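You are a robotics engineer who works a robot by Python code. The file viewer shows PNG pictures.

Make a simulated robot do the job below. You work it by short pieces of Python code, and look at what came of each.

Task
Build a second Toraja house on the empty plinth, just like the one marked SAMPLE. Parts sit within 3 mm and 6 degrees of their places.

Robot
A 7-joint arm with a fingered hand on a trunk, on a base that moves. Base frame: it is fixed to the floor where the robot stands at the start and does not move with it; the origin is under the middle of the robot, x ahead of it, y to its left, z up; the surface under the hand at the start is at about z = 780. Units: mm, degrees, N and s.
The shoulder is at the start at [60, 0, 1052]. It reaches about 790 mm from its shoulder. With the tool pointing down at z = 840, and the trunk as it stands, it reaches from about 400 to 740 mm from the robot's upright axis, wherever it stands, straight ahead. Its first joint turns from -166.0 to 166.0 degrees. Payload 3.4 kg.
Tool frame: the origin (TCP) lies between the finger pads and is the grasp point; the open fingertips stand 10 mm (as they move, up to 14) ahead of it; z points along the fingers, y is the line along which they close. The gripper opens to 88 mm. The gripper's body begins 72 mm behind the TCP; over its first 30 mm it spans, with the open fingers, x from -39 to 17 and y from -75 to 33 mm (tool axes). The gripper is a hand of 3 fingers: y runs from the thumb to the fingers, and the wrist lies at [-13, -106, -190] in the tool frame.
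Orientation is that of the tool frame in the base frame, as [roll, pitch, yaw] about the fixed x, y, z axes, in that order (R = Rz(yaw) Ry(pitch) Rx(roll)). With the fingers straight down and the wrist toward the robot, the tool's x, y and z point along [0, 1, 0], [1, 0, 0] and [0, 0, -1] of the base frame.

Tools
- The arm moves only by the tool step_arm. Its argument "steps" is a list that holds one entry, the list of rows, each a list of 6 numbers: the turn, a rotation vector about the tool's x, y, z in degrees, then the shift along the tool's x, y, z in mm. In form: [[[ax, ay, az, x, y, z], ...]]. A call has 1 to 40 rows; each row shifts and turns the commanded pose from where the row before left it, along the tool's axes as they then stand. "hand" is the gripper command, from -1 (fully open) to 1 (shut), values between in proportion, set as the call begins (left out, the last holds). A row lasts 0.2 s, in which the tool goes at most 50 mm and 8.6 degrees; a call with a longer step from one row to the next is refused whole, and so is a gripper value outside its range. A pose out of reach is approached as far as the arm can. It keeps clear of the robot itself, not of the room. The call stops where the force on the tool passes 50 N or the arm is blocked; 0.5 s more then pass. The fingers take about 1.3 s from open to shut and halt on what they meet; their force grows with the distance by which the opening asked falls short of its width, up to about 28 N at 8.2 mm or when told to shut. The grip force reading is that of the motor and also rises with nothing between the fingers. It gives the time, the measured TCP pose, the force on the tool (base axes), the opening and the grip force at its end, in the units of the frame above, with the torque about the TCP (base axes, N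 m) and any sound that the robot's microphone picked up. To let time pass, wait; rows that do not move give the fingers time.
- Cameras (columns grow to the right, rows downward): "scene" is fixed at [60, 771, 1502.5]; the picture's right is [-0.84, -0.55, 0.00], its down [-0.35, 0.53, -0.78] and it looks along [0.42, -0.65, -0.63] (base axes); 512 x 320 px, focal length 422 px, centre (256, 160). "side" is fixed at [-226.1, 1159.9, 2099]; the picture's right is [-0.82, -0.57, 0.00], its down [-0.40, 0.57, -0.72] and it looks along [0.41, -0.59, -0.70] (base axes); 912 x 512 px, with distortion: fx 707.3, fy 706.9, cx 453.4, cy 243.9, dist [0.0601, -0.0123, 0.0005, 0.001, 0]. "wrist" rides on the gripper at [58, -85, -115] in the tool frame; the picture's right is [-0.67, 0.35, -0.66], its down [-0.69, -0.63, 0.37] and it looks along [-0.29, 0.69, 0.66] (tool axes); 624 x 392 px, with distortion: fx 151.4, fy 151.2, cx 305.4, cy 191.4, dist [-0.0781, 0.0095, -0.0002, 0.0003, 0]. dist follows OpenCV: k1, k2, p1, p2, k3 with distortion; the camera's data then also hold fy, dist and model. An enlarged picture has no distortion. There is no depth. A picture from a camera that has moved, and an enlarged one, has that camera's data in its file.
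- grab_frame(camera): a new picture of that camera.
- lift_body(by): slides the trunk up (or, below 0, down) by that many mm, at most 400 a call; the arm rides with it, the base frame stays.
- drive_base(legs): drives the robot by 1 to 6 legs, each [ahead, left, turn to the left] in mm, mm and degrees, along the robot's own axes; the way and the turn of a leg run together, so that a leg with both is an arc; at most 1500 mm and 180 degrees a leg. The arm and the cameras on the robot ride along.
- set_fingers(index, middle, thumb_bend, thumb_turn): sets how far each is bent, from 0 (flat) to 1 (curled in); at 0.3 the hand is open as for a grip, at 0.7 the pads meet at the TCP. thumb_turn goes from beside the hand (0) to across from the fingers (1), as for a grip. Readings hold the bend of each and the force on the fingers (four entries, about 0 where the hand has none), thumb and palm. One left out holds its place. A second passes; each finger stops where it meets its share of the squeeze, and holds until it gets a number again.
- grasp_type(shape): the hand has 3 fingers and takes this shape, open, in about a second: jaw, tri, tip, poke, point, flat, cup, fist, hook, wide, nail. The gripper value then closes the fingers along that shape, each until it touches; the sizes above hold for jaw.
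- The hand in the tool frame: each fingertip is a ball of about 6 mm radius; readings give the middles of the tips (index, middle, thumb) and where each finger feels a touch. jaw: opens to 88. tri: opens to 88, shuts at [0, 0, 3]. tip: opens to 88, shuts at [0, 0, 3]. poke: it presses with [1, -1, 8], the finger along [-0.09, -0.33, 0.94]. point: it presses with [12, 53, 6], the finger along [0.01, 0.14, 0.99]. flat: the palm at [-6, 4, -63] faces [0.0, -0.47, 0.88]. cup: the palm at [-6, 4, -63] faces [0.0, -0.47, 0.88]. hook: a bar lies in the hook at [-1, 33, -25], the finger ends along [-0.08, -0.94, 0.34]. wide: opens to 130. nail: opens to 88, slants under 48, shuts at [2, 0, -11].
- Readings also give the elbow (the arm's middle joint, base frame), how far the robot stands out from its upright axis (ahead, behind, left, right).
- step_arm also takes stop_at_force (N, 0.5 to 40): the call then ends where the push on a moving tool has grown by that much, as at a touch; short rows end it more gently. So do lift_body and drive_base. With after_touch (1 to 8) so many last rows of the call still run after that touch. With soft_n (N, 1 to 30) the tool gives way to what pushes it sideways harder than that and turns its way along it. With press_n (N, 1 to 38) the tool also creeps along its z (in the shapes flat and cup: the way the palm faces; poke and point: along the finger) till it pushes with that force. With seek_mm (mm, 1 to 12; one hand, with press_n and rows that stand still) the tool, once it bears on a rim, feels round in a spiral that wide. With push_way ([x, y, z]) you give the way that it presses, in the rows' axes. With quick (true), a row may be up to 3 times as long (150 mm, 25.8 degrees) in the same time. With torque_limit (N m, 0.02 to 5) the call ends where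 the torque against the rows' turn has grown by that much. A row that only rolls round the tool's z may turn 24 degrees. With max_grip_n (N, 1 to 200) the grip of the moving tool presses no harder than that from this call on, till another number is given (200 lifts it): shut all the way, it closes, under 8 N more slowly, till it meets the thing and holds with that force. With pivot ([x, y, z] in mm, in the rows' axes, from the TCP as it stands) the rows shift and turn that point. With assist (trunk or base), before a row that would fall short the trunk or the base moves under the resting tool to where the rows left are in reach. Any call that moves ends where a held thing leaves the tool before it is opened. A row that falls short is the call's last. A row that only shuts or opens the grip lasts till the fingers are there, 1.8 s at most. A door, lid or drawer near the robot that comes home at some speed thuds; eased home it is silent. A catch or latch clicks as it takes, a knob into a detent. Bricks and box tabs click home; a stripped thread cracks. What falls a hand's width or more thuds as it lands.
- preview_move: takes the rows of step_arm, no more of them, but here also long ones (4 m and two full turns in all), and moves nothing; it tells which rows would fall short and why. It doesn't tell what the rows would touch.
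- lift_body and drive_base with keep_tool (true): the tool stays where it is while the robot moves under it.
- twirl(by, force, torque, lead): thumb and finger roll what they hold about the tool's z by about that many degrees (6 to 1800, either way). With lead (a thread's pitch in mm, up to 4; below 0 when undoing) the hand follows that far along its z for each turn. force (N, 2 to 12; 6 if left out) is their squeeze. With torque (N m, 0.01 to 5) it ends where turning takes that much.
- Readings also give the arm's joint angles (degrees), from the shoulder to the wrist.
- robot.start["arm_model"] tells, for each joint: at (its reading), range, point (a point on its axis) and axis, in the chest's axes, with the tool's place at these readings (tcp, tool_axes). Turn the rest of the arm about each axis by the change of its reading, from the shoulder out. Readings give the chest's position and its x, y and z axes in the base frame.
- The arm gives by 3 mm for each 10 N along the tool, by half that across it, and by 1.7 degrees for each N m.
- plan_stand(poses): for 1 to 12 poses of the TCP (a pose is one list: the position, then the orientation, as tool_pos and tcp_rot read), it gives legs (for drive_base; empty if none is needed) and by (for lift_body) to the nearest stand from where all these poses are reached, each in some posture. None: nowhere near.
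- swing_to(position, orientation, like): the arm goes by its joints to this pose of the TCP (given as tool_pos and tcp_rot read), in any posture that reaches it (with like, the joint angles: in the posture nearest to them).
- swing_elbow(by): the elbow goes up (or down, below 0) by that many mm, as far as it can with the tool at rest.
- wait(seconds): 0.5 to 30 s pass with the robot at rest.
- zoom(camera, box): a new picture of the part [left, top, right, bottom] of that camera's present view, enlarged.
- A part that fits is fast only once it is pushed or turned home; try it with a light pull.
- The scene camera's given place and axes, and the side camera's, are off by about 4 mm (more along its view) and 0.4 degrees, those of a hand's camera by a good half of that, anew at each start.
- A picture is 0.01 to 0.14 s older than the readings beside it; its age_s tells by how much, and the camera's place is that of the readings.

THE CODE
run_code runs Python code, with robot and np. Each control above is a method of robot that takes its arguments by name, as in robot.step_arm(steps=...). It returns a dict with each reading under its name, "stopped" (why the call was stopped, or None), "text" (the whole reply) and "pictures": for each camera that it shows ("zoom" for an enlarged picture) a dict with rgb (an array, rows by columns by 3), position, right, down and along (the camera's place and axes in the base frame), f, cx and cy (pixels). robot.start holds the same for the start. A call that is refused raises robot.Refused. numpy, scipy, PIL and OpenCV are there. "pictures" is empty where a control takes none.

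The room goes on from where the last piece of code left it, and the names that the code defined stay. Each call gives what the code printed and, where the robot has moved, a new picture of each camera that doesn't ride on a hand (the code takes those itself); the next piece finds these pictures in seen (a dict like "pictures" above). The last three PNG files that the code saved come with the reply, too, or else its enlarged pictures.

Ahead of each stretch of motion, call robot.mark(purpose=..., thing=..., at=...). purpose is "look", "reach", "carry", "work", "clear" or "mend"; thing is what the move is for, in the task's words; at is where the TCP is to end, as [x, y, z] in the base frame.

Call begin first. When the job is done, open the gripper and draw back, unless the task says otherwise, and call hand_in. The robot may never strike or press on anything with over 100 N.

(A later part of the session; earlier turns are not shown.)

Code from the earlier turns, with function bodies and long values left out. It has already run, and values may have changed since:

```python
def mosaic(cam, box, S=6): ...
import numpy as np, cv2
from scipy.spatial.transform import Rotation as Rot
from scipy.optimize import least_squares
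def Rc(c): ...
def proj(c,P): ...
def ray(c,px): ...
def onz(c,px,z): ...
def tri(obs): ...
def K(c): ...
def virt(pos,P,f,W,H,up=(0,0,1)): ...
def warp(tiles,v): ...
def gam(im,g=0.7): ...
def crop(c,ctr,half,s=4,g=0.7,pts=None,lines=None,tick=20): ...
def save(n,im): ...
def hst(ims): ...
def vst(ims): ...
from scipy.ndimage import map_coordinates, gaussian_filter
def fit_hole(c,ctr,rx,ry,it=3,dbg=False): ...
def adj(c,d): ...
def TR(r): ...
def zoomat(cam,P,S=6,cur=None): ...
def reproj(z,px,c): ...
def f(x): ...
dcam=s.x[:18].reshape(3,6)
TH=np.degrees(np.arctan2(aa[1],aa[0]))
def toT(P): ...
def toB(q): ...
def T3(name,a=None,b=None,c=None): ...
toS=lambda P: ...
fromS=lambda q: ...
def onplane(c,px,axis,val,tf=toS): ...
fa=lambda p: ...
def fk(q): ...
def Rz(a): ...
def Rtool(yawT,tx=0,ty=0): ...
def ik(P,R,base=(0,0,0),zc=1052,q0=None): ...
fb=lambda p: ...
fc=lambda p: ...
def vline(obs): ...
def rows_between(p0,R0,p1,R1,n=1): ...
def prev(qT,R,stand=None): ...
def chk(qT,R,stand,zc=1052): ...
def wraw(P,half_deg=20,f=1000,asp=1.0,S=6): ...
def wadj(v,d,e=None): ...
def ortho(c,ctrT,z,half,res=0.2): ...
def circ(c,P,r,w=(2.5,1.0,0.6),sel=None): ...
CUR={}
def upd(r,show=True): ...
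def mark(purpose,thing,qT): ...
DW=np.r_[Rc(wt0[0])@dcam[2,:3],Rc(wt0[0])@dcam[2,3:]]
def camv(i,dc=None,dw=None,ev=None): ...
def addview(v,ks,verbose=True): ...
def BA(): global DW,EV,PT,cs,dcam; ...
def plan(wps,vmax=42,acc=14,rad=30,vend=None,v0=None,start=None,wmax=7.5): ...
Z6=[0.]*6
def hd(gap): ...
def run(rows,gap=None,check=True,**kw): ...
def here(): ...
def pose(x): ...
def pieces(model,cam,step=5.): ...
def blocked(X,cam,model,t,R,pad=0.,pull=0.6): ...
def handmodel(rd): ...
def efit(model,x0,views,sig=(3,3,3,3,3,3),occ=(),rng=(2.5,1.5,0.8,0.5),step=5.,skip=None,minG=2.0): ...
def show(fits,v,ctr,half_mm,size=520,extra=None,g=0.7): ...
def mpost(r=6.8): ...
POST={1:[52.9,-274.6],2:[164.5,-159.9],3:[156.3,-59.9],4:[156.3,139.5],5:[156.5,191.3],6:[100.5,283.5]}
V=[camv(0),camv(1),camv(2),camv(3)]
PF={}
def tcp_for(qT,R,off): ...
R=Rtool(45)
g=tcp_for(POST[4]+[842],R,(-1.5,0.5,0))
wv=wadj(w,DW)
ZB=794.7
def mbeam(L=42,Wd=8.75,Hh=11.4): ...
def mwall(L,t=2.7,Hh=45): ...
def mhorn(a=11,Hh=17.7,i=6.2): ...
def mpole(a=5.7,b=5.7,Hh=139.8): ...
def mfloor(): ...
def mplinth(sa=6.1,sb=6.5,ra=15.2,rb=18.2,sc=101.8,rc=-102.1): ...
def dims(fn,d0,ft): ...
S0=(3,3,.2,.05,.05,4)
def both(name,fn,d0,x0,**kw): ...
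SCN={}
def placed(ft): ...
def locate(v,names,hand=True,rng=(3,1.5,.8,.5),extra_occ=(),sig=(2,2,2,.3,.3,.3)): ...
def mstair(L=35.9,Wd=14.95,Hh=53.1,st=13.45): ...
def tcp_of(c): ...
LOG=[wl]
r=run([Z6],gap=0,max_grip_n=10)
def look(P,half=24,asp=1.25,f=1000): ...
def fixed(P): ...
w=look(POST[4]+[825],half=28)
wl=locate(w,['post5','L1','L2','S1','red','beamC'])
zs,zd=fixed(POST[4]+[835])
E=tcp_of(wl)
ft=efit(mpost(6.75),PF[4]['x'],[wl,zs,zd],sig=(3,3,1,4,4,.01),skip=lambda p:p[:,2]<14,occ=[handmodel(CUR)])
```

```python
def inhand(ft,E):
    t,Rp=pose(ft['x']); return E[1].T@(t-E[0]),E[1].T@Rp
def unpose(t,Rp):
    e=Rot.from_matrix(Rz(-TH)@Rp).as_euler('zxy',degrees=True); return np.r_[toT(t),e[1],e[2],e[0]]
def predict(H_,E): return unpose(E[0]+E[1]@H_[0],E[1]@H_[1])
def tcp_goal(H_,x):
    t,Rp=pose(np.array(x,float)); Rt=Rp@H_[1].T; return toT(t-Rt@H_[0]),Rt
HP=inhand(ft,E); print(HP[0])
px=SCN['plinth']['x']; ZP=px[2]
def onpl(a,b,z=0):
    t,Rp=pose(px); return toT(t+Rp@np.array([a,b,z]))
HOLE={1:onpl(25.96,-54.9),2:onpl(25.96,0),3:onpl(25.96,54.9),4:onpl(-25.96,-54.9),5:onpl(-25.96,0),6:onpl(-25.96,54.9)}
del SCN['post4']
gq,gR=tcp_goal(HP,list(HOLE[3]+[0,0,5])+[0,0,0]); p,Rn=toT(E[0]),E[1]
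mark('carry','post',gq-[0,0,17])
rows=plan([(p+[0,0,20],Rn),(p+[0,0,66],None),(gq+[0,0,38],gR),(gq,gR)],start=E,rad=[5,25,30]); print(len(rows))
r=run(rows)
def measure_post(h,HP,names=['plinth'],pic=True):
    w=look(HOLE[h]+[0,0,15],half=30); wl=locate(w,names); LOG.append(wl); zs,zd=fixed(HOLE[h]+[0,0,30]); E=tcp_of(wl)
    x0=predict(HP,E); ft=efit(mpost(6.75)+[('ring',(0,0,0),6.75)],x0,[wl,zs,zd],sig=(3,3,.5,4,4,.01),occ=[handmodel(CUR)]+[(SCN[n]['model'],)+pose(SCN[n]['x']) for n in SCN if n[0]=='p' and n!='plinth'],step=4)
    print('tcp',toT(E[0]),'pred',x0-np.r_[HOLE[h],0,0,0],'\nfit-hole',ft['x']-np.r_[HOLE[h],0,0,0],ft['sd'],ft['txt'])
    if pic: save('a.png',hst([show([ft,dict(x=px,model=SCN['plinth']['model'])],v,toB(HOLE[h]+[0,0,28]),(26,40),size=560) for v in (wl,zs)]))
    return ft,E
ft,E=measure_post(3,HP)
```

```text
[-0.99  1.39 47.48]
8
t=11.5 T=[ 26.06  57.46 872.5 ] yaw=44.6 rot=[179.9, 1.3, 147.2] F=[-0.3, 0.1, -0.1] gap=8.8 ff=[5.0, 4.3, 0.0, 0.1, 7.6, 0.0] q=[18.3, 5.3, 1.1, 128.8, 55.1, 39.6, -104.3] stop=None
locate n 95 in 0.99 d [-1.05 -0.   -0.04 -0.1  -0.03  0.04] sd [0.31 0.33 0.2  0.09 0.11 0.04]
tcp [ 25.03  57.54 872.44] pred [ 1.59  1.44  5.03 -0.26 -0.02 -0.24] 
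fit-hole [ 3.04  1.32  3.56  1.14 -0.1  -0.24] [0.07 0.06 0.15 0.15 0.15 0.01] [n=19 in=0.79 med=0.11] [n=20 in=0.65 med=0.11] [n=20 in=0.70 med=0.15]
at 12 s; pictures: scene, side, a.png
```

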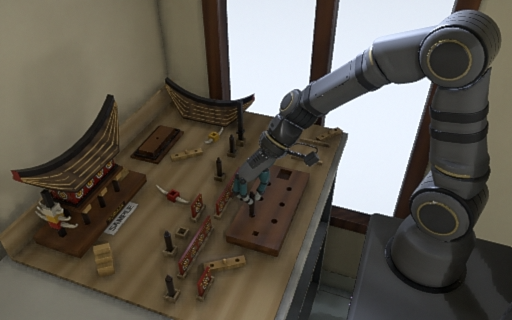

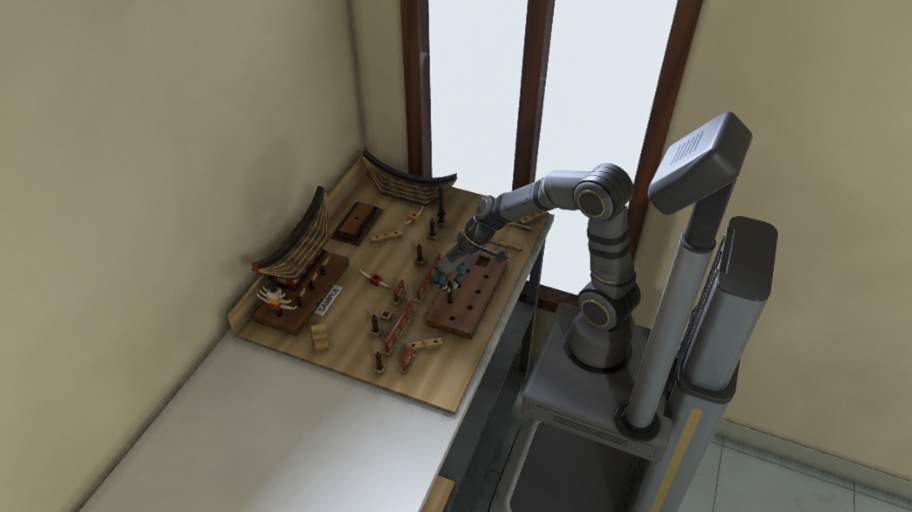

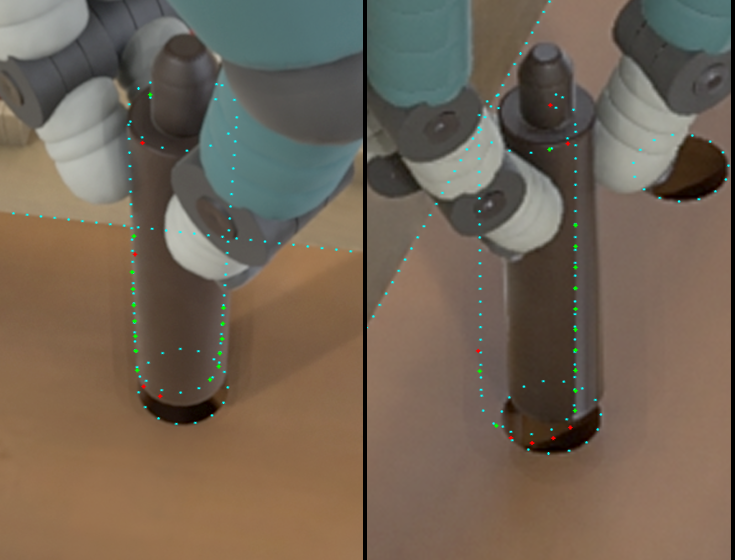

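```python
src6=r'''
def feat(v):
    lab=cv2.cvtColor(np.sqrt(v['rgb'].astype(np.float32)/255),cv2.COLOR_RGB2Lab); return gaussian_filter(lab*np.array([2.55,6,6],np.float32),(0.8,0.8,0))
def profiles(model,x,v,im,w,occ,step,skip,ns=61):
    t,R=pose(x); pc=pieces(model,(v['position']-t)@R,step); X=pc@R.T+t; F=X.reshape(-1,3)
    bad=blocked(F,v['position'],model,t,R,pad=-0.15)
    for o in occ: bad|=blocked(F,v['position'],o[0],o[1],o[2],pad=o[3] if len(o)>3 else 0.6,pull=1.5)
    q=proj(v,X); hh,ww=im.shape[:2]; bad=bad.reshape(-1,7).any(1)|(q.min((1,2))<8)|(q[...,0].max(1)>ww-8)|(q[...,1].max(1)>hh-8)
    if skip is not None: bad|=skip(pc[:,3])
    pc,X,q=pc[~bad],X[~bad],q[~bad]
    if len(pc)==0: return None
    tg=np.gradient(q,axis=1); tg/=np.linalg.norm(tg,axis=2,keepdims=True)+1e-9; nr=np.stack([-tg[...,1],tg[...,0]],-1)
    k=v['f']/np.linalg.norm(X[:,3]-v['position'],axis=1); wp=np.maximum(w*k,2.0); s=np.linspace(-1,1,ns); S=q[:,:,None]+nr[:,:,None]*(wp[:,None]*s)[:,None,:,None]
    pr=np.stack([map_coordinates(im[...,c],[S[...,1],S[...,0]],order=1,mode='nearest').mean(1) for c in range(3)],-1)
    g=np.linalg.norm(np.gradient(pr,axis=1),axis=2)/(wp[:,None]/((ns-1)/2))
    return pc[:,3],q[:,3],nr[:,3],k,wp,g
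def coarse(model,x0,views,sig,occ=(),w=5.,step=4.,skip=None,seed=0):
    x0=np.array(x0,float); sig=np.array(sig,float); G=[];J=[]; ns=201
    for v in views:
        o=profiles(model,x0,v,feat(v),w,occ,step,skip,ns)
        if o is None: continue
        pc,q,nr,k,wp,g=o; Jv=[]
        for i in range(6):
            x=x0.copy(); x[i]+=0.01; t,R=pose(x); Jv.append(((proj(v,pc@R.T+t)-q)*nr).sum(1)/wp*100/0.01)
        g=g/(g+4.); G.append(g); J.append(np.array(Jv).T)
    G=np.concatenate(G); J=np.concatenate(J); rg=np.random.default_rng(seed); ar=np.arange(len(G))
    def score(D,Gs): return Gs[ar,np.clip(np.round(D@J.T).astype(int)+100,0,200)].sum(1)-0.15*((D/sig)**2).sum(1)
    D=rg.normal(size=(40000,6))*sig*0.7
    for sm,s in((8,.3),(5,.15),(3,.08),(2,.04),(1,.02),(1,.01)):
        Gs=gaussian_filter(G,(0,sm)); top=D[np.argsort(-score(D,Gs))[:300 if sm>3 else 60]]; D=np.r_[top,top[rg.integers(len(top),size=15000)]+rg.normal(size=(15000,6))*sig*s]
    return x0+D[score(D,Gs).argmax()]
def efit(model,x0,views,sig=(3,3,3,3,3,3),occ=(),rng=(2.5,1.5,0.8,0.5),step=5.,skip=None,minG=1.5,xi=None):
    x0=np.array(x0,float); x=x0.copy() if xi is None else np.array(xi,float); sig=np.array(sig,float)
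    for v in views:
        if '_f' not in v or v['_f'][0] is not v['rgb']: v['_f']=(v['rgb'],feat(v))
    for w in rng:
        M=[]
        for v in views:
            o=profiles(model,x,v,v['_f'][1],w,occ,step,skip)
            if o is None: continue
            pc,q,nr,k,wp,g=o; s=np.linspace(-1,1,61); g=gaussian_filter(g,(0,1.5)); gw=g*np.exp(-0.5*(s/1.2)**2); j=gw.argmax(1); ar=np.arange(len(j))
            gm=g[ar,j]; ok=(j>1)&(j<59)&(gm>minG); wt=np.maximum(g-0.8*gm[:,None],0)*(np.abs(np.arange(61)-j[:,None])<=np.maximum(3,45/wp)[:,None]); off=(wt*s).sum(1)/np.maximum(wt.sum(1),1e-9)*wp
            M.append((v,pc[ok],(q+nr*off[:,None])[ok],nr[ok],k[ok]))
        def res(x):
            t,R=pose(x); return [(((proj(m[0],m[1]@R.T+t)-m[2])*m[3]).sum(1)/m[4]) for m in M]
        sc=max(0.15,w*0.25)
        def f(x):
            r=np.concatenate(res(x))/sc; return np.r_[np.sign(r)*np.sqrt(np.log1p(r*r))*sc/0.15,(x-x0)/sig]
        o=least_squares(f,x); x=o.x
    rs=res(x); sd=np.sqrt(np.diag(np.linalg.pinv(o.jac.T@o.jac)))
    return dict(x=x,sd=sd,M=M,rs=rs,model=model,txt=' '.join(f'[n={len(r)} in={np.mean(np.abs(r)<0.3):.2f} med={np.median(np.abs(r)):.2f}]' for r in rs if len(r)))
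def gfit(model,x0,views,sig,occ=(),step=4.,skip=None,w=5.):
    xi=coarse(model,x0,views,sig,occ,w,step,skip); xi=coarse(model,xi,views,np.array(sig)*0.3,occ,2.5,step,skip)
    return efit(model,x0,views,sig,occ,rng=(0.7,0.5),step=step,skip=skip,xi=xi)
'''
open('h6.py','w').write(src6); exec(src6)
def occs(excl=()): return [handmodel(CUR)]+[(SCN[n]['model'],)+pose(SCN[n]['x']) for n in SCN if n!='plinth' and n not in excl]
MP=mpost(6.75)+[('ring',(0,0,0),6.75)]
def measure_post(h,HP,names=['plinth'],pic=True,reuse=False):
    global wl,zs,zd
    if not reuse:
        w=look(HOLE[h]+[0,0,15],half=30); wl=locate(w,names); LOG.append(wl); zs,zd=fixed(HOLE[h]+[0,0,30])
    E=tcp_of(wl); x0=predict(HP,E); ft=gfit(MP,x0,[wl,zs,zd],sig=(2,2,.5,3,3,.01),occ=occs(),step=3.5)
    print('tcp',toT(E[0]),'pred',x0-np.r_[HOLE[h],0,0,0],'\nfit-hole',ft['x']-np.r_[HOLE[h],0,0,0],ft['sd'],ft['txt'])
    if pic: save('a.png',hst([show([ft,dict(x=px,model=SCN['plinth']['model'])],v,toB(HOLE[h]+[0,0,28]),(22,36),size=600) for v in (wl,zs,zd)]))
    return ft,E
ft,E=measure_post(3,HP,reuse=True)
```

```text
tcp [154.57 139.56 842.79] pred [130.23  84.27 -24.65   0.7    1.06   0.  ] 
fit-hole [130.02  84.33 -24.38   0.79   1.41  -0.  ] [0.07 0.07 0.09 0.1  0.1  0.01] [n=39 in=0.85 med=0.12] [n=44 in=0.59 med=0.25] [n=48 in=0.50 med=0.31]
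at 12 s; pictures: a.png
```

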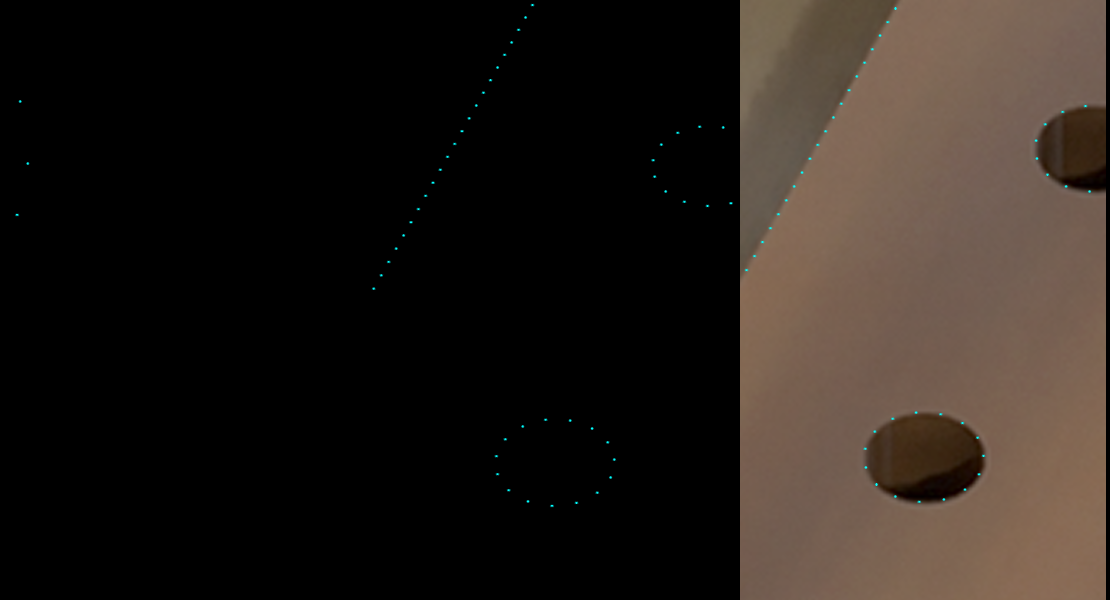

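```python
ft,E=measure_post(3,HP)
```

```text
locate n 95 in 0.99 d [-0.99  0.13 -0.01 -0.15 -0.01  0.04] sd [0.32 0.34 0.2  0.09 0.11 0.04]
tcp [ 25.05  57.58 872.39] pred [ 1.57  1.44  4.98 -0.3   0.01 -0.24] 
fit-hole [-0.86 -0.02  5.73  0.25  1.44 -0.24] [0.05 0.07 0.08 0.11 0.1  0.01] [n=28 in=0.57 med=0.21] [n=28 in=0.86 med=0.06] [n=28 in=0.68 med=0.15]
at 12 s; pictures: a.png
```

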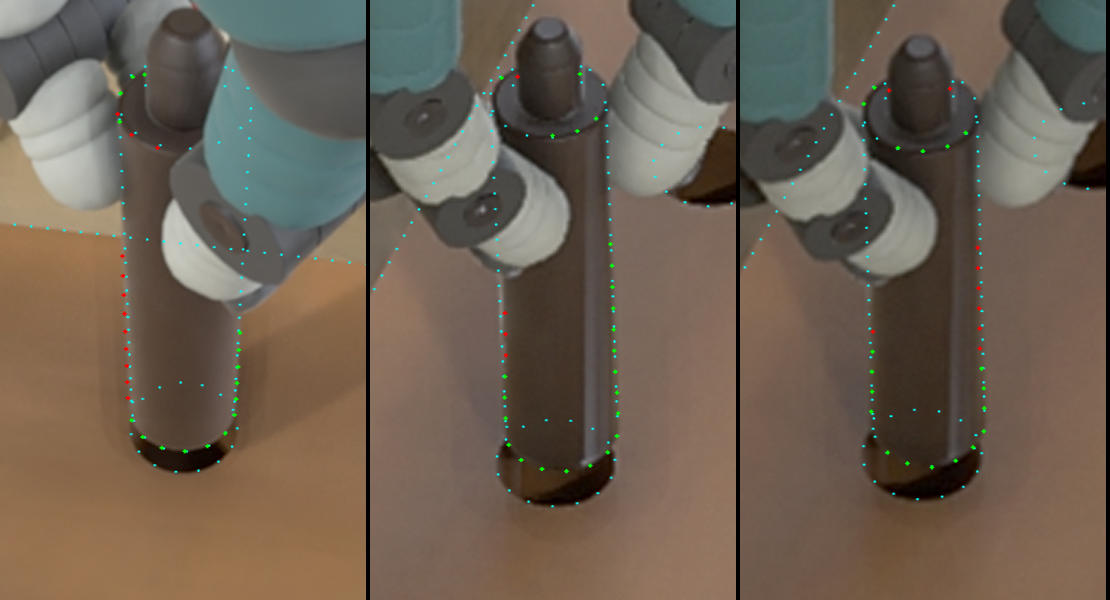

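```python
def line_rows(E,poses):
    p,R=E; rows=[]
    for q,R1 in poses:
        P=toB(q); rows.append([float(x) for x in np.r_[Rot.from_matrix(R.T@R1).as_rotvec(degrees=True),R.T@(P-p)]]); p,R=P,R1
    return rows
def insert(ft,E,goal,zs_,force=4,**kw):
    """goal: pose of the part (z ignored); zs_: heights of the part's origin, row by row"""
    H_=inhand(ft,E); P=[]
    for z in zs_:
        x=np.array(goal,float); x[2]=z; P.append(tcp_goal(H_,x))
    z0=CUR['tool_pos'][2]; r=run(line_rows(E,P),stop_at_force=force,**kw); print('part z ~',round(ft['x'][2]+r['tool_pos'][2]-z0,1)); return H_
HP=insert(ft,E,list(HOLE[3])+[0,0,ft['x'][5]],ZP+np.array([3,1,-2,-6,-10,-13,-15]))
ft,E=measure_post(3,HP)
```

```text
t=13.6 T=[ 26.27  58.43 852.1 ] yaw=44.6 rot=[178.7, 2.7, 147.2] F=[-1.4, -0.2, 3.4] gap=8.9 ff=[4.2, 4.7, 0.1, 0.1, 8.2, 0.0] q=[18.9, 7.7, 1.6, 130.9, 62.0, 36.7, -113.1] stop=None
part z ~ 805.3
locate n 84 in 1.00 d [-0.84  0.57 -0.57 -0.1  -0.14 -0.02] sd [0.28 0.29 0.21 0.09 0.11 0.04]
tcp [ 25.82  58.89 851.71] pred [  1.52   1.18 -14.92   0.12  -0.54  -0.26] 
fit-hole [  0.12   0.48 -13.36   0.17   0.91  -0.26] [0.08 0.09 0.12 0.13 0.13 0.01] [n=17 in=0.88 med=0.11] [n=24 in=0.62 med=0.20] [n=29 in=0.52 med=0.29]
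at 14 s; pictures: scene, side, a.png
```

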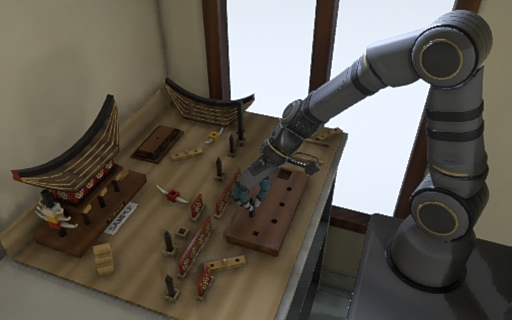

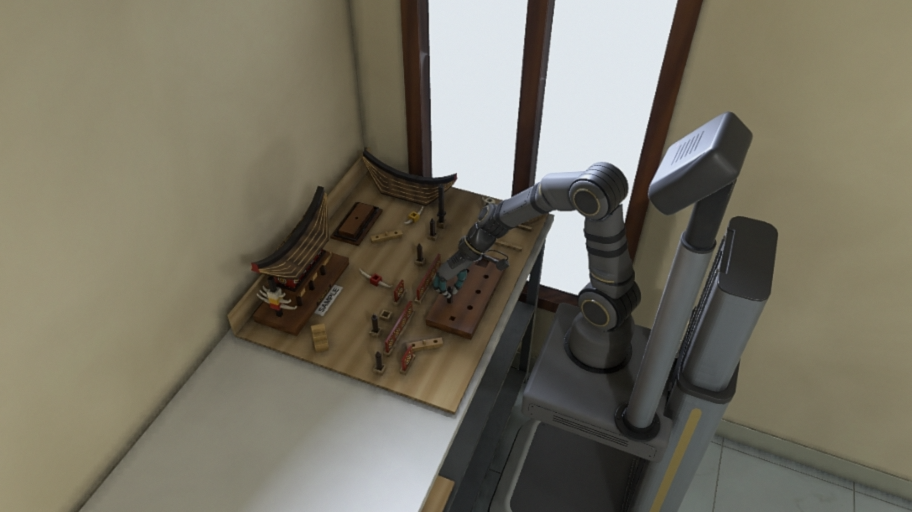

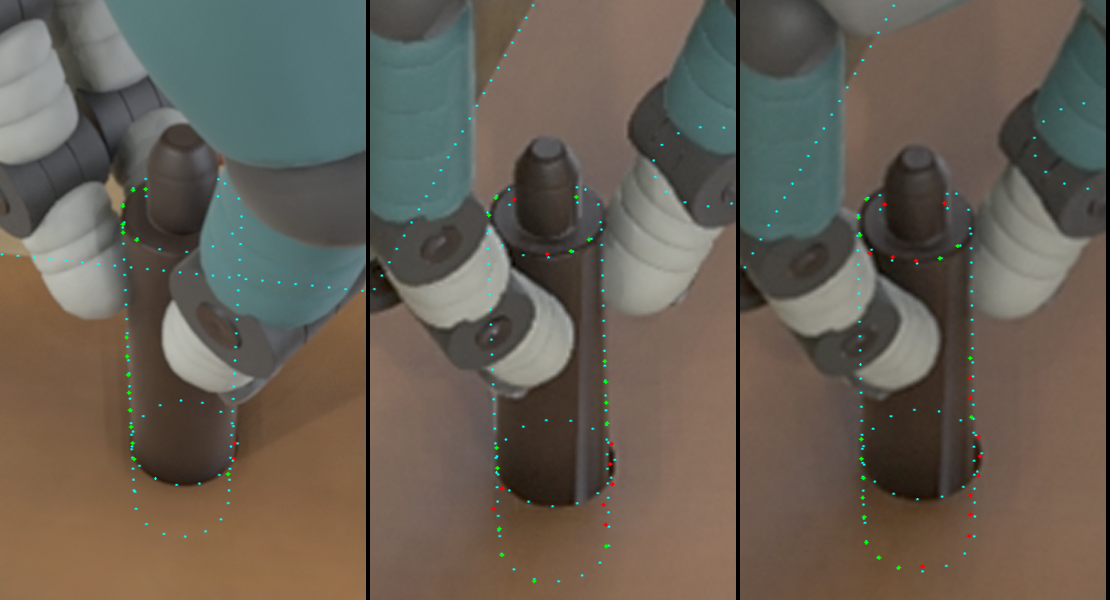

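```python
DEPTH=13.0
def setpost(h): SCN[f'posth{h}']=dict(x=np.r_[HOLE[h]-[0,0,DEPTH],0,0,0],model=mpost(6.75)+[('cyl',(0,0,63),3.,3.)])
def est():
    p,R=TR(CUR); return p+DOFF,R
DOFF=np.array([-0.9,0,-0.2])
def release(thing,gap,up,**kw):
    E=est(); p=toT(E[0]); mark('clear',thing,p+[0,0,up]); return run([Z6]+plan([(p+[0,0,up],E[1])],start=E,vend=14),gap=gap,**kw)
def pick_post(k,yaw,ty=0,via=(),z=841):
    R=Rtool(yaw,0,ty); g=tcp_for(POST[k]+[z],R,(-1.5,0.3,0)); mark('reach','post',g); E=est()
    run(plan(list(via)+[(g+[0,0,55],R),(g,R)],start=E,rad=28),gap=30); r=run([Z6],gap=0,max_grip_n=10); print(r['fingertips'])
    E=est(); t=toB(POST[k]+[794.6]); del SCN[f'post{k}']
    return (np.array([-1.5,0.3,0])+E[1].T@np.array([0,0,t[2]-E[0][2]]),E[1].T@Rz(TH))
def carry_post(h,HP,yaw,via=(),zc=905):
    E=est(); p=toT(E[0]); yaw0=np.degrees(np.arctan2(E[1][1,1],E[1][0,1]))-TH
    gq,gR=tcp_goal(HP,list(HOLE[h]+[0,0,6])+[0,0,yaw-yaw0]); mark('carry','post',gq-[0,0,19])
    run(plan([(p+[0,0,20],E[1]),(np.r_[p[:2],zc],None)]+list(via)+[(np.r_[gq[:2],max(zc,910)],gR),(gq,gR)],start=E,rad=[5,25]+[40]*len(via)+[28]))
release('post',30,40); setpost(3)
HP=pick_post(5,45)
carry_post(2,HP,45,via=[([80,20,915],None)])
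ft,E=measure_post(2,HP)
```

```text
t=15.9 T=[ 25.43  57.39 892.  ] yaw=44.7 rot=[178.8, 2.6, 147.3] F=[-0.8, -0.3, -0.3] gap=29.4 ff=[0.0, 0.0, 0.0, 0.1, 0.1, 0.0] q=[18.3, 1.8, 0.9, 129.1, 54.1, 40.9, -102.9] stop=None
t=18.1 T=[157.14 193.56 840.6 ] yaw=45.0 rot=[180.0, -0.1, 147.6] F=[-0.1, 0.6, 0.1] gap=29.4 ff=[0.0, 0.1, 0.0, 0.0, 0.0, 0.1] q=[1.5, 32.1, 9.0, 97.4, 42.1, 27.9, -74.1] stop=None
t=20.1 T=[156.58 193.38 841.1 ] yaw=45.0 rot=[180.0, -0.1, 147.6] F=[-0.1, 0.3, -1.2] gap=6.5 ff=[3.8, 3.9, 0.0, 0.1, 6.1, 0.0] q=[1.6, 32.0, 9.1, 97.5, 42.2, 27.9, -74.2] stop=None
[[5.2, 6.0, 3.2], [-9.0, 6.3, 3.4], [1.0, -12.1, 1.9]]
t=22.8 T=[ 24.86   0.54 872.3 ] yaw=45.0 rot=[179.9, -0.1, 147.6] F=[-0.6, 1.0, 0.0] gap=7.2 ff=[4.6, 5.2, 0.0, 0.0, 6.1, 0.1] q=[26.8, 10.4, -0.3, 122.4, 51.3, 47.6, -108.3] stop=None
locate n 112 in 1.00 d [-0.65 -0.31 -0.34 -0.09 -0.04  0.06] sd [0.38 0.24 0.2  0.06 0.13 0.03]
tcp [ 24.19   0.28 871.97] pred [-0.36 -1.26  5.71 -0.03 -0.09  0.06] 
fit-hole [-1.28 -2.5   7.29  0.86  1.73  0.06] [0.05 0.06 0.07 0.1  0.09 0.01] [n=25 in=0.76 med=0.08] [n=30 in=0.63 med=0.14] [n=33 in=0.76 med=0.11]
at 23 s; pictures: scene, side, a.png
```

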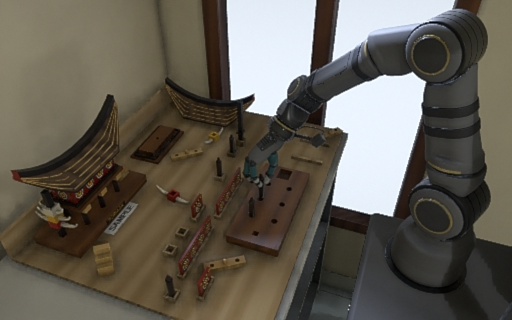

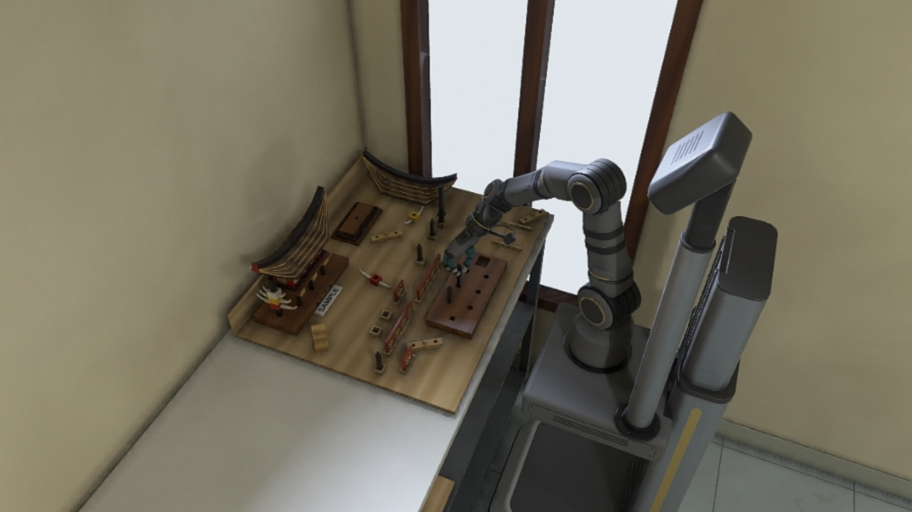

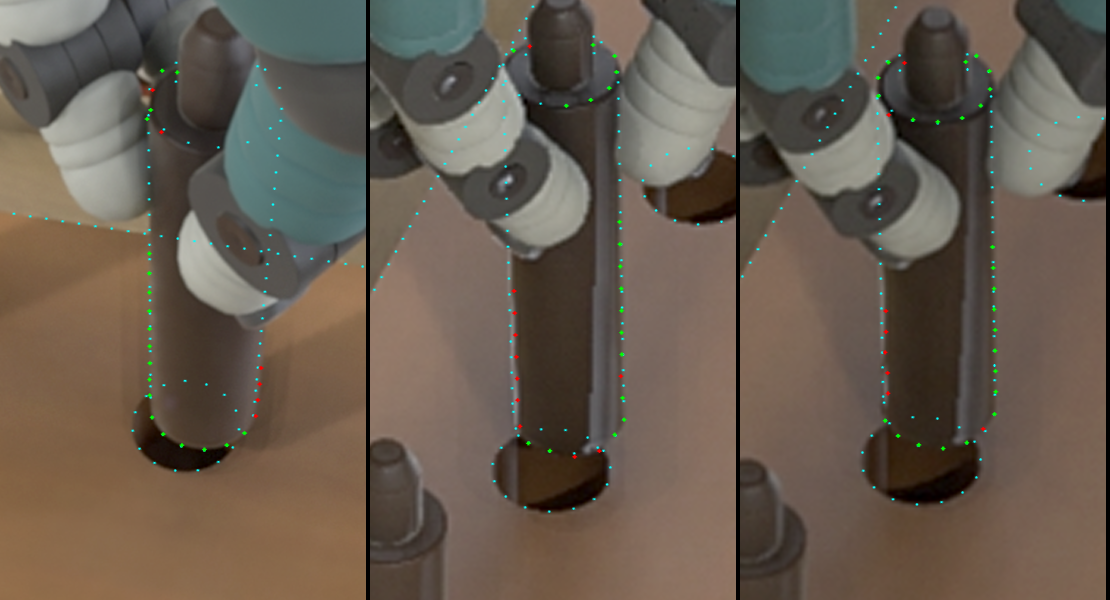

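```python
def seat_post(h,ft,E):
    z=ft['x'][2]-ZP
    return insert(ft,E,list(HOLE[h])+[0,0,ft['x'][5]],ZP+np.array([(z+2)/2,2,0,-3,-7,-11,-14,-15.5]))
HP=seat_post(2,ft,E)
```

```text
t=25.2 T=[ 25.4    4.31 853.2 ] yaw=45.0 rot=[179.4, 1.4, 147.6] F=[-0.4, -1.0, 1.6] gap=7.0 ff=[5.2, 7.9, 0.0, 0.0, 9.6, 0.1] q=[27.0, 12.2, 0.7, 124.8, 55.9, 43.6, -114.3] stop=stopped in row 8: the force on the tool changed by as much as was asked; the commanded pose now lies on the row's line, as far along as the tool got
part z ~ 808.2
at 25 s; pictures: scene, side
```

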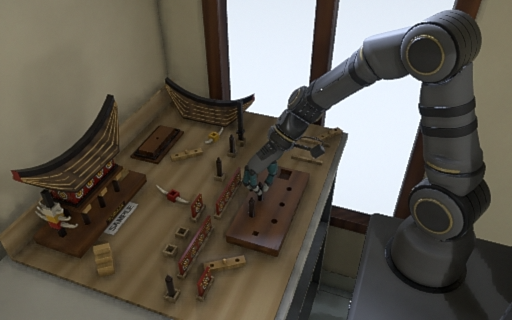

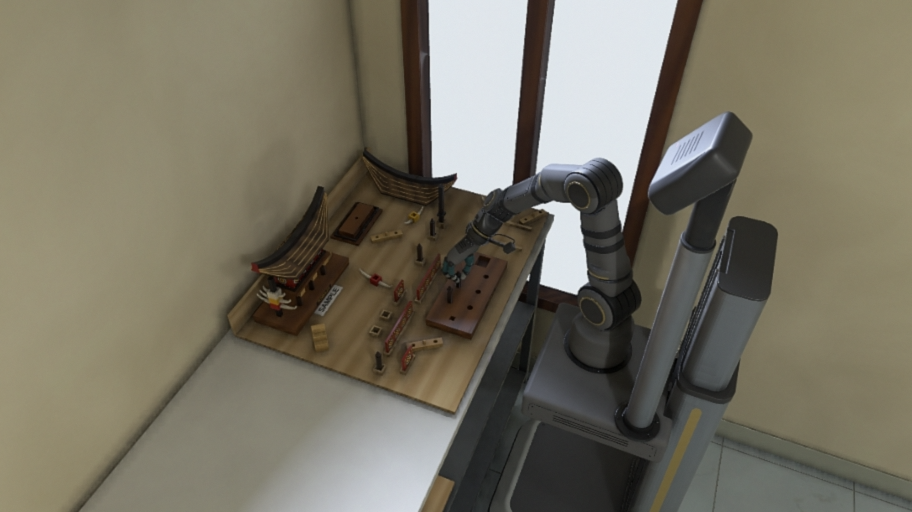

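```python
release('post',30,40); setpost(2)
HP=pick_post(6,48,via=[([40,40,905],None)])
carry_post(6,HP,48,via=[([-15,130,912],None)])
ft,E=measure_post(6,HP)
for h in (2,3):
    v=fixed(HOLE[h]+[0,0,30]); f_=gfit(mpost(6.75),SCN[f'posth{h}']['x'],[wl]+list(v),sig=(1,1,3,1,1,.01),occ=occs([f'posth{h}']),skip=lambda p:p[:,2]<15); print(h,f_['x']-np.r_[HOLE[h],0,0,0],f_['txt'])
```

```text
t=27.7 T=[ 23.56   4.31 892.6 ] yaw=45.0 rot=[179.4, 1.4, 147.6] F=[0.2, 0.3, -0.4] gap=30.5 ff=[0.0, 0.0, 0.0, 0.1, 0.0, 0.0] q=[26.3, 6.3, -0.1, 123.2, 50.3, 48.2, -106.1] stop=None
t=31.0 T=[101.49 287.22 838.7 ] yaw=47.9 rot=[179.9, 0.1, 150.5] F=[-0.6, -0.1, 0.1] gap=30.5 ff=[0.0, 0.0, 0.0, 0.1, 0.0, 0.0] q=[-5.0, 27.3, 16.9, 106.5, 35.5, 17.5, -61.6] stop=None
t=32.6 T=[101.39 287.24 838.7 ] yaw=47.9 rot=[179.9, 0.1, 150.5] F=[-0.8, 0.0, 0.7] gap=7.4 ff=[2.3, 3.6, 0.0, 0.1, 5.5, 0.0] q=[-5.0, 27.3, 16.9, 106.5, 35.5, 17.5, -61.6] stop=None
[[5.2, 9.1, 2.8], [-9.4, 6.8, 4.0], [0.6, -11.4, 2.1]]
t=35.4 T=[-25.84  52.71 872.2 ] yaw=48.4 rot=[-180.0, 0.0, 151.0] F=[0.3, -0.7, -0.2] gap=5.7 ff=[2.9, 4.7, 0.0, 0.0, 6.9, 0.0] q=[18.3, -1.7, -3.9, 137.0, 53.4, 44.9, -110.0] stop=None
locate n 71 in 0.97 d [-1.31  0.05 -0.21 -0.02 -0.2  -0.02] sd [0.33 0.4  0.3  0.09 0.12 0.06]
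tcp [-26.71  52.87 872.3 ] pred [ 0.61 -3.58  8.44 -0.07 -0.05  0.48] 
fit-hole [-0.98 -3.56  7.71 -0.11  2.64  0.48] [0.05 0.06 0.08 0.11 0.09 0.01] [n=25 in=0.72 med=0.10] [n=27 in=0.59 med=0.18] [n=29 in=0.76 med=0.08]
2 [ -0.37  -0.02 -13.01  -0.29  -0.05  -0.  ] [n=9 in=0.78 med=0.04]
3 [  0.45  -0.24 -13.51   0.42   0.08  -0.  ] [n=32 in=0.69 med=0.15] [n=33 in=0.52 med=0.25]
at 35 s; pictures: scene, side, a.png
```

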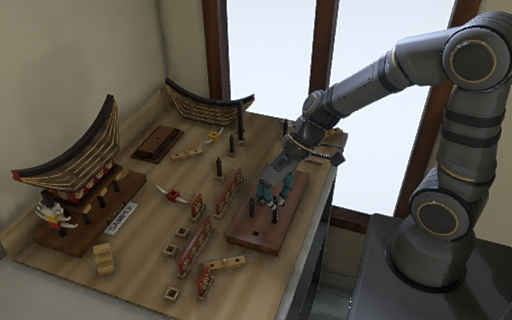

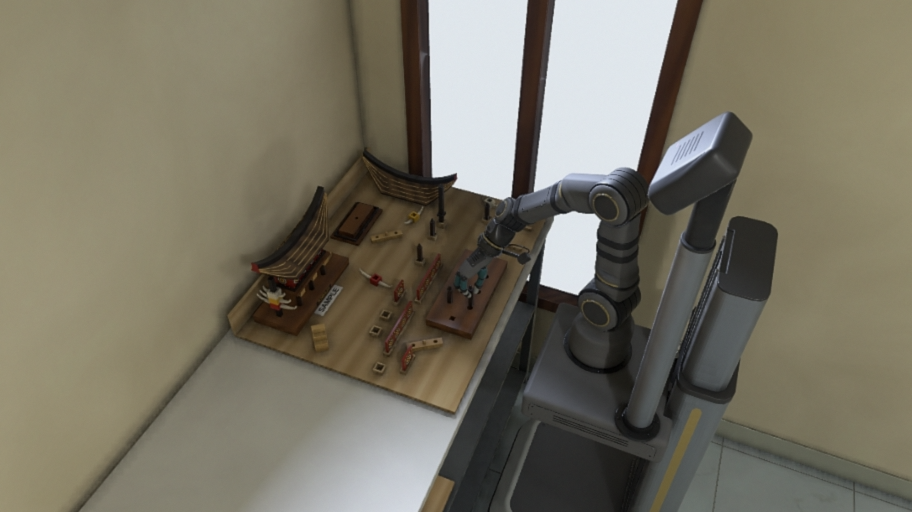

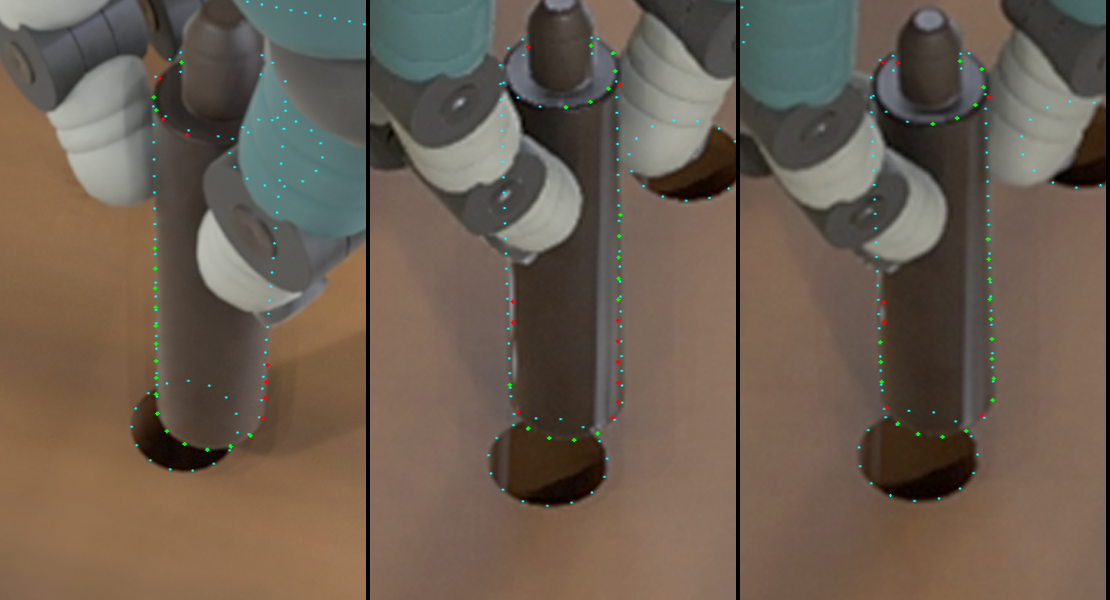

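```python
HP=seat_post(6,ft,E)
```

```text
t=37.8 T=[-26.67  55.86 850.1 ] yaw=48.3 rot=[178.3, 2.0, 150.9] F=[0.0, 0.3, 2.1] gap=5.7 ff=[5.0, 8.7, 0.0, 0.1, 9.3, 0.0] q=[18.0, 0.6, -4.1, 140.2, 61.9, 41.2, -120.6] stop=stopped in row 8: the force on the tool changed by as much as was asked; the commanded pose now lies on the row's line, as far along as the tool got
part z ~ 805.6
at 38 s; pictures: scene, side
```

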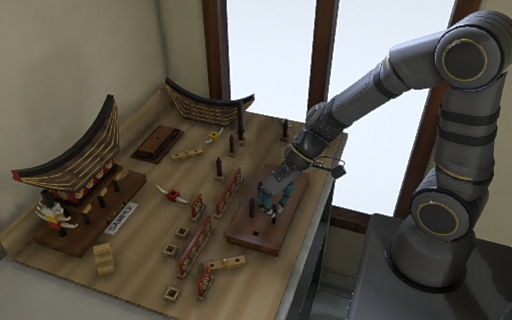

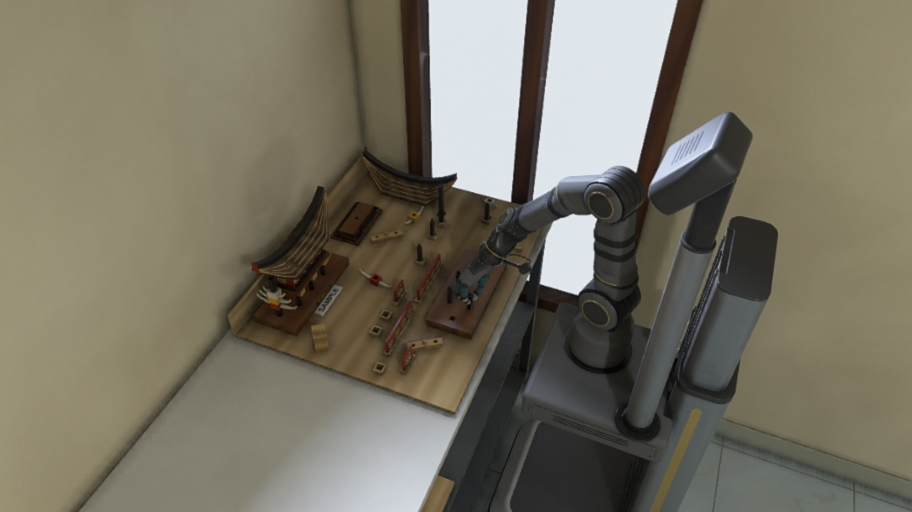

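```python
release('post',30,44); setpost(6)
HP=pick_post(3,40,via=[([30,15,905],None)])
carry_post(5,HP,42,via=[([60,-48,910],None)])
ft,E=measure_post(5,HP)
```

```text
t=40.4 T=[-28.21  57.23 895.  ] yaw=48.3 rot=[178.3, 2.0, 150.9] F=[0.2, 0.3, -0.1] gap=27.9 ff=[0.0, 0.1, 0.0, 0.1, 0.1, 0.1] q=[18.1, -7.2, -3.9, 138.3, 52.7, 46.1, -108.2] stop=None
t=42.6 T=[158.22 -59.21 841.  ] yaw=40.3 rot=[179.6, 0.1, 142.9] F=[0.1, -0.3, 0.9] gap=27.9 ff=[0.1, 0.1, 0.1, 0.0, 0.0, 0.0] q=[22.1, 39.5, -5.0, 84.9, 50.5, 50.9, -97.6] stop=None
t=44.1 T=[158.26 -59.01 841.2 ] yaw=40.3 rot=[179.6, 0.2, 142.9] F=[0.7, 0.2, -0.3] gap=4.0 ff=[5.8, 2.4, 0.0, 0.0, 7.8, 0.1] q=[22.1, 39.4, -5.0, 85.0, 50.5, 50.8, -97.6] stop=None
[[4.6, 7.8, 3.6], [-10.2, 7.2, 4.5], [-0.3, -11.2, 3.0]]
t=46.4 T=[-26.26   1.97 874.  ] yaw=41.9 rot=[179.8, 0.1, 144.5] F=[0.0, 0.5, -0.1] gap=2.4 ff=[7.3, 4.2, 0.0, 0.0, 10.1, 0.0] q=[24.1, 0.3, -7.2, 134.5, 52.7, 46.8, -111.5] stop=None
locate n 87 in 0.98 d [-0.49  0.13  0.16  0.   -0.13  0.02] sd [0.33 0.29 0.3  0.06 0.12 0.05]
tcp [-26.46   2.17 874.38] pred [ 0.72  0.46  8.02 -0.09  0.09  1.61] 
fit-hole [ 0.12 -1.84  8.19 -2.36  0.56  1.61] [0.05 0.07 0.09 0.11 0.09 0.01] [n=25 in=0.72 med=0.10] [n=29 in=0.66 med=0.17] [n=29 in=0.69 med=0.16]
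at 46 s; pictures: scene, side, a.png
```

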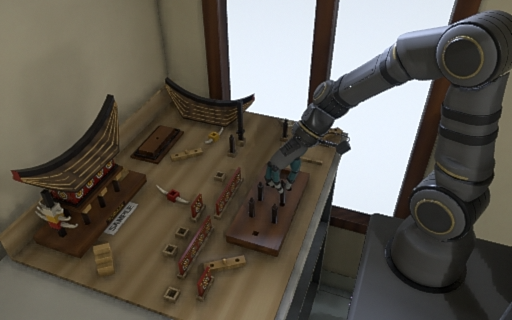

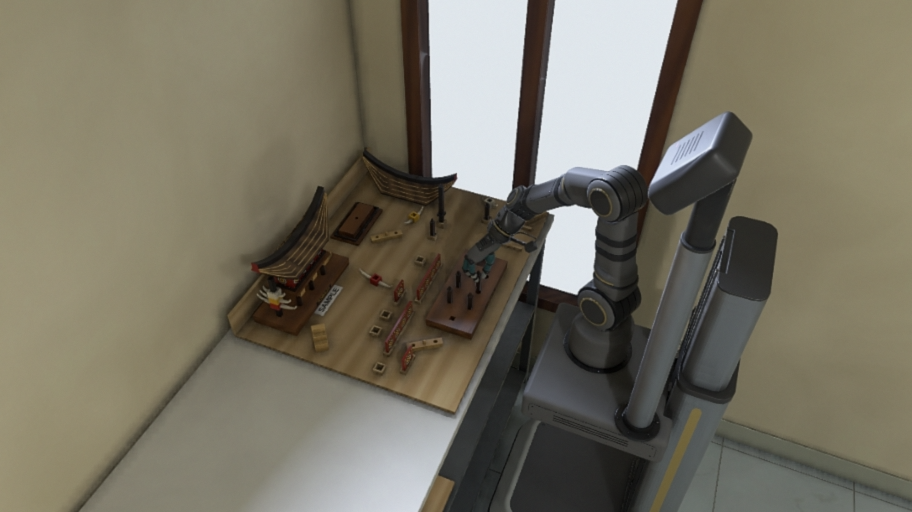

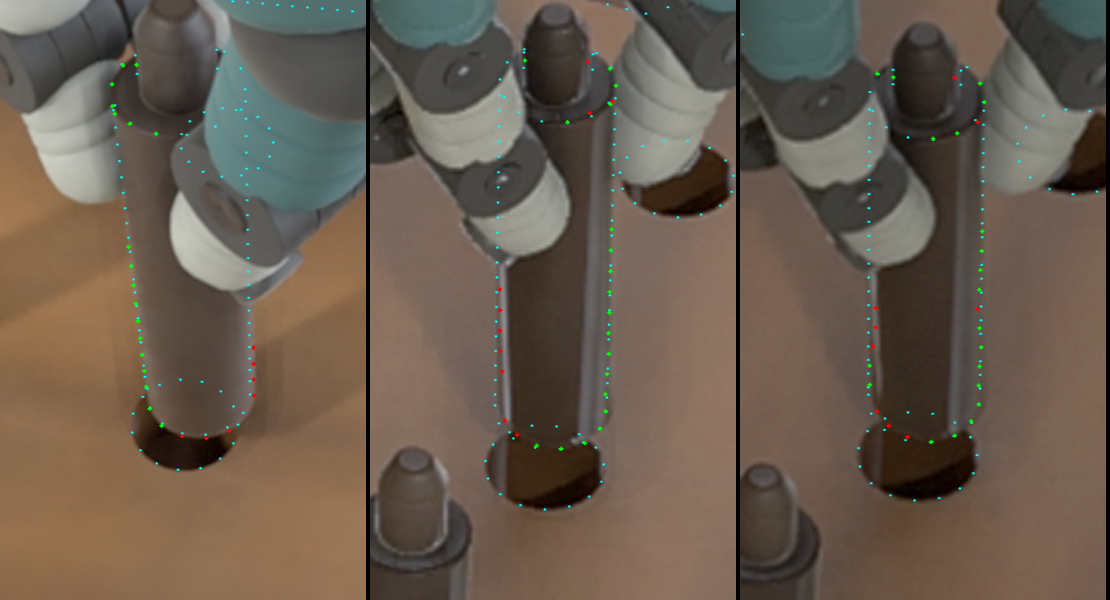

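```python
HP=seat_post(5,ft,E)
assert CUR['tool_pos'][2]<856
release('post',30,46); setpost(5)
def local(name,q):
    t,Rp=pose(SCN[name]['x']); return toT(t+Rp@np.array(q,float))
R=Rtool(SCN['stairs']['x'][5]-180,0,14); g=tcp_for(local('stairs',[-6,0,35.5]),R,(-1.5,0,2.7)); print(g)
mark('reach','stairs',g)
rows=plan([([30,70,915],None),(g+[-10,-10,70],R),(g+[0,0,28],R)],start=est(),rad=40); run(rows,gap=38)
w=look(local('stairs',[0,0,25]),half=36,f=900); wl=locate(w,['stairs']); zs,zd=fixed(local('stairs',[0,0,45])); E=tcp_of(wl); print(toT(E[0])-g,CUR['fingertips'])
save('a.png',hst([show([SCN['stairs']],v,toB(local('stairs',[0,0,45])),(50,60),size=560) for v in (wl,zs)]))
```

```text
t=48.6 T=[-26.41   1.79 852.5 ] yaw=41.8 rot=[178.1, -1.3, 144.5] F=[-0.5, -0.4, 1.6] gap=2.8 ff=[7.7, 4.6, 0.1, 0.0, 10.9, 0.0] q=[25.0, 4.9, -7.8, 135.0, 58.2, 46.8, -118.4] stop=stopped in row 8: the force on the tool changed by as much as was asked; the commanded pose now lies on the row's line, as far along as the tool got
part z ~ 806.7
t=51.2 T=[-26.99   2.85 899.4 ] yaw=41.8 rot=[178.1, -1.2, 144.5] F=[0.4, -0.2, 0.8] gap=29.9 ff=[0.1, 0.0, 0.1, 0.1, 0.0, 0.0] q=[24.6, -2.5, -7.9, 132.7, 50.4, 51.8, -107.5] stop=None
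[261.35 268.25 832.99]
t=55.1 T=[263.06 267.36 860.  ] yaw=-52.3 rot=[-179.9, -14.1, 50.3] F=[-0.6, 0.0, -0.1] gap=36.5 ff=[0.0, 0.0, 0.0, 0.1, 0.0, 0.1] q=[-34.7, 59.7, -17.2, 48.9, -23.5, 55.4, 95.8] stop=None
numpy/_core/fromnumeric.py:3860: RuntimeWarning: Mean of empty slice.
  return _methods._mean(a, axis=axis, dtype=dtype,
numpy/_core/_methods.py:144: RuntimeWarning: invalid value encountered in scalar divide
  ret = ret.dtype.type(ret / rcount)
locate n 0 in nan d [0. 0. 0. 0. 0. 0.] sd [2.  2.  2.  0.3 0.3 0.3]
[ 1.71 -0.89 27.01] [[5.6, 25.4, 2.5], [-8.8, 25.0, 2.4], [0.1, -25.2, 3.2]]
at 55 s; pictures: scene, side, a.png
```

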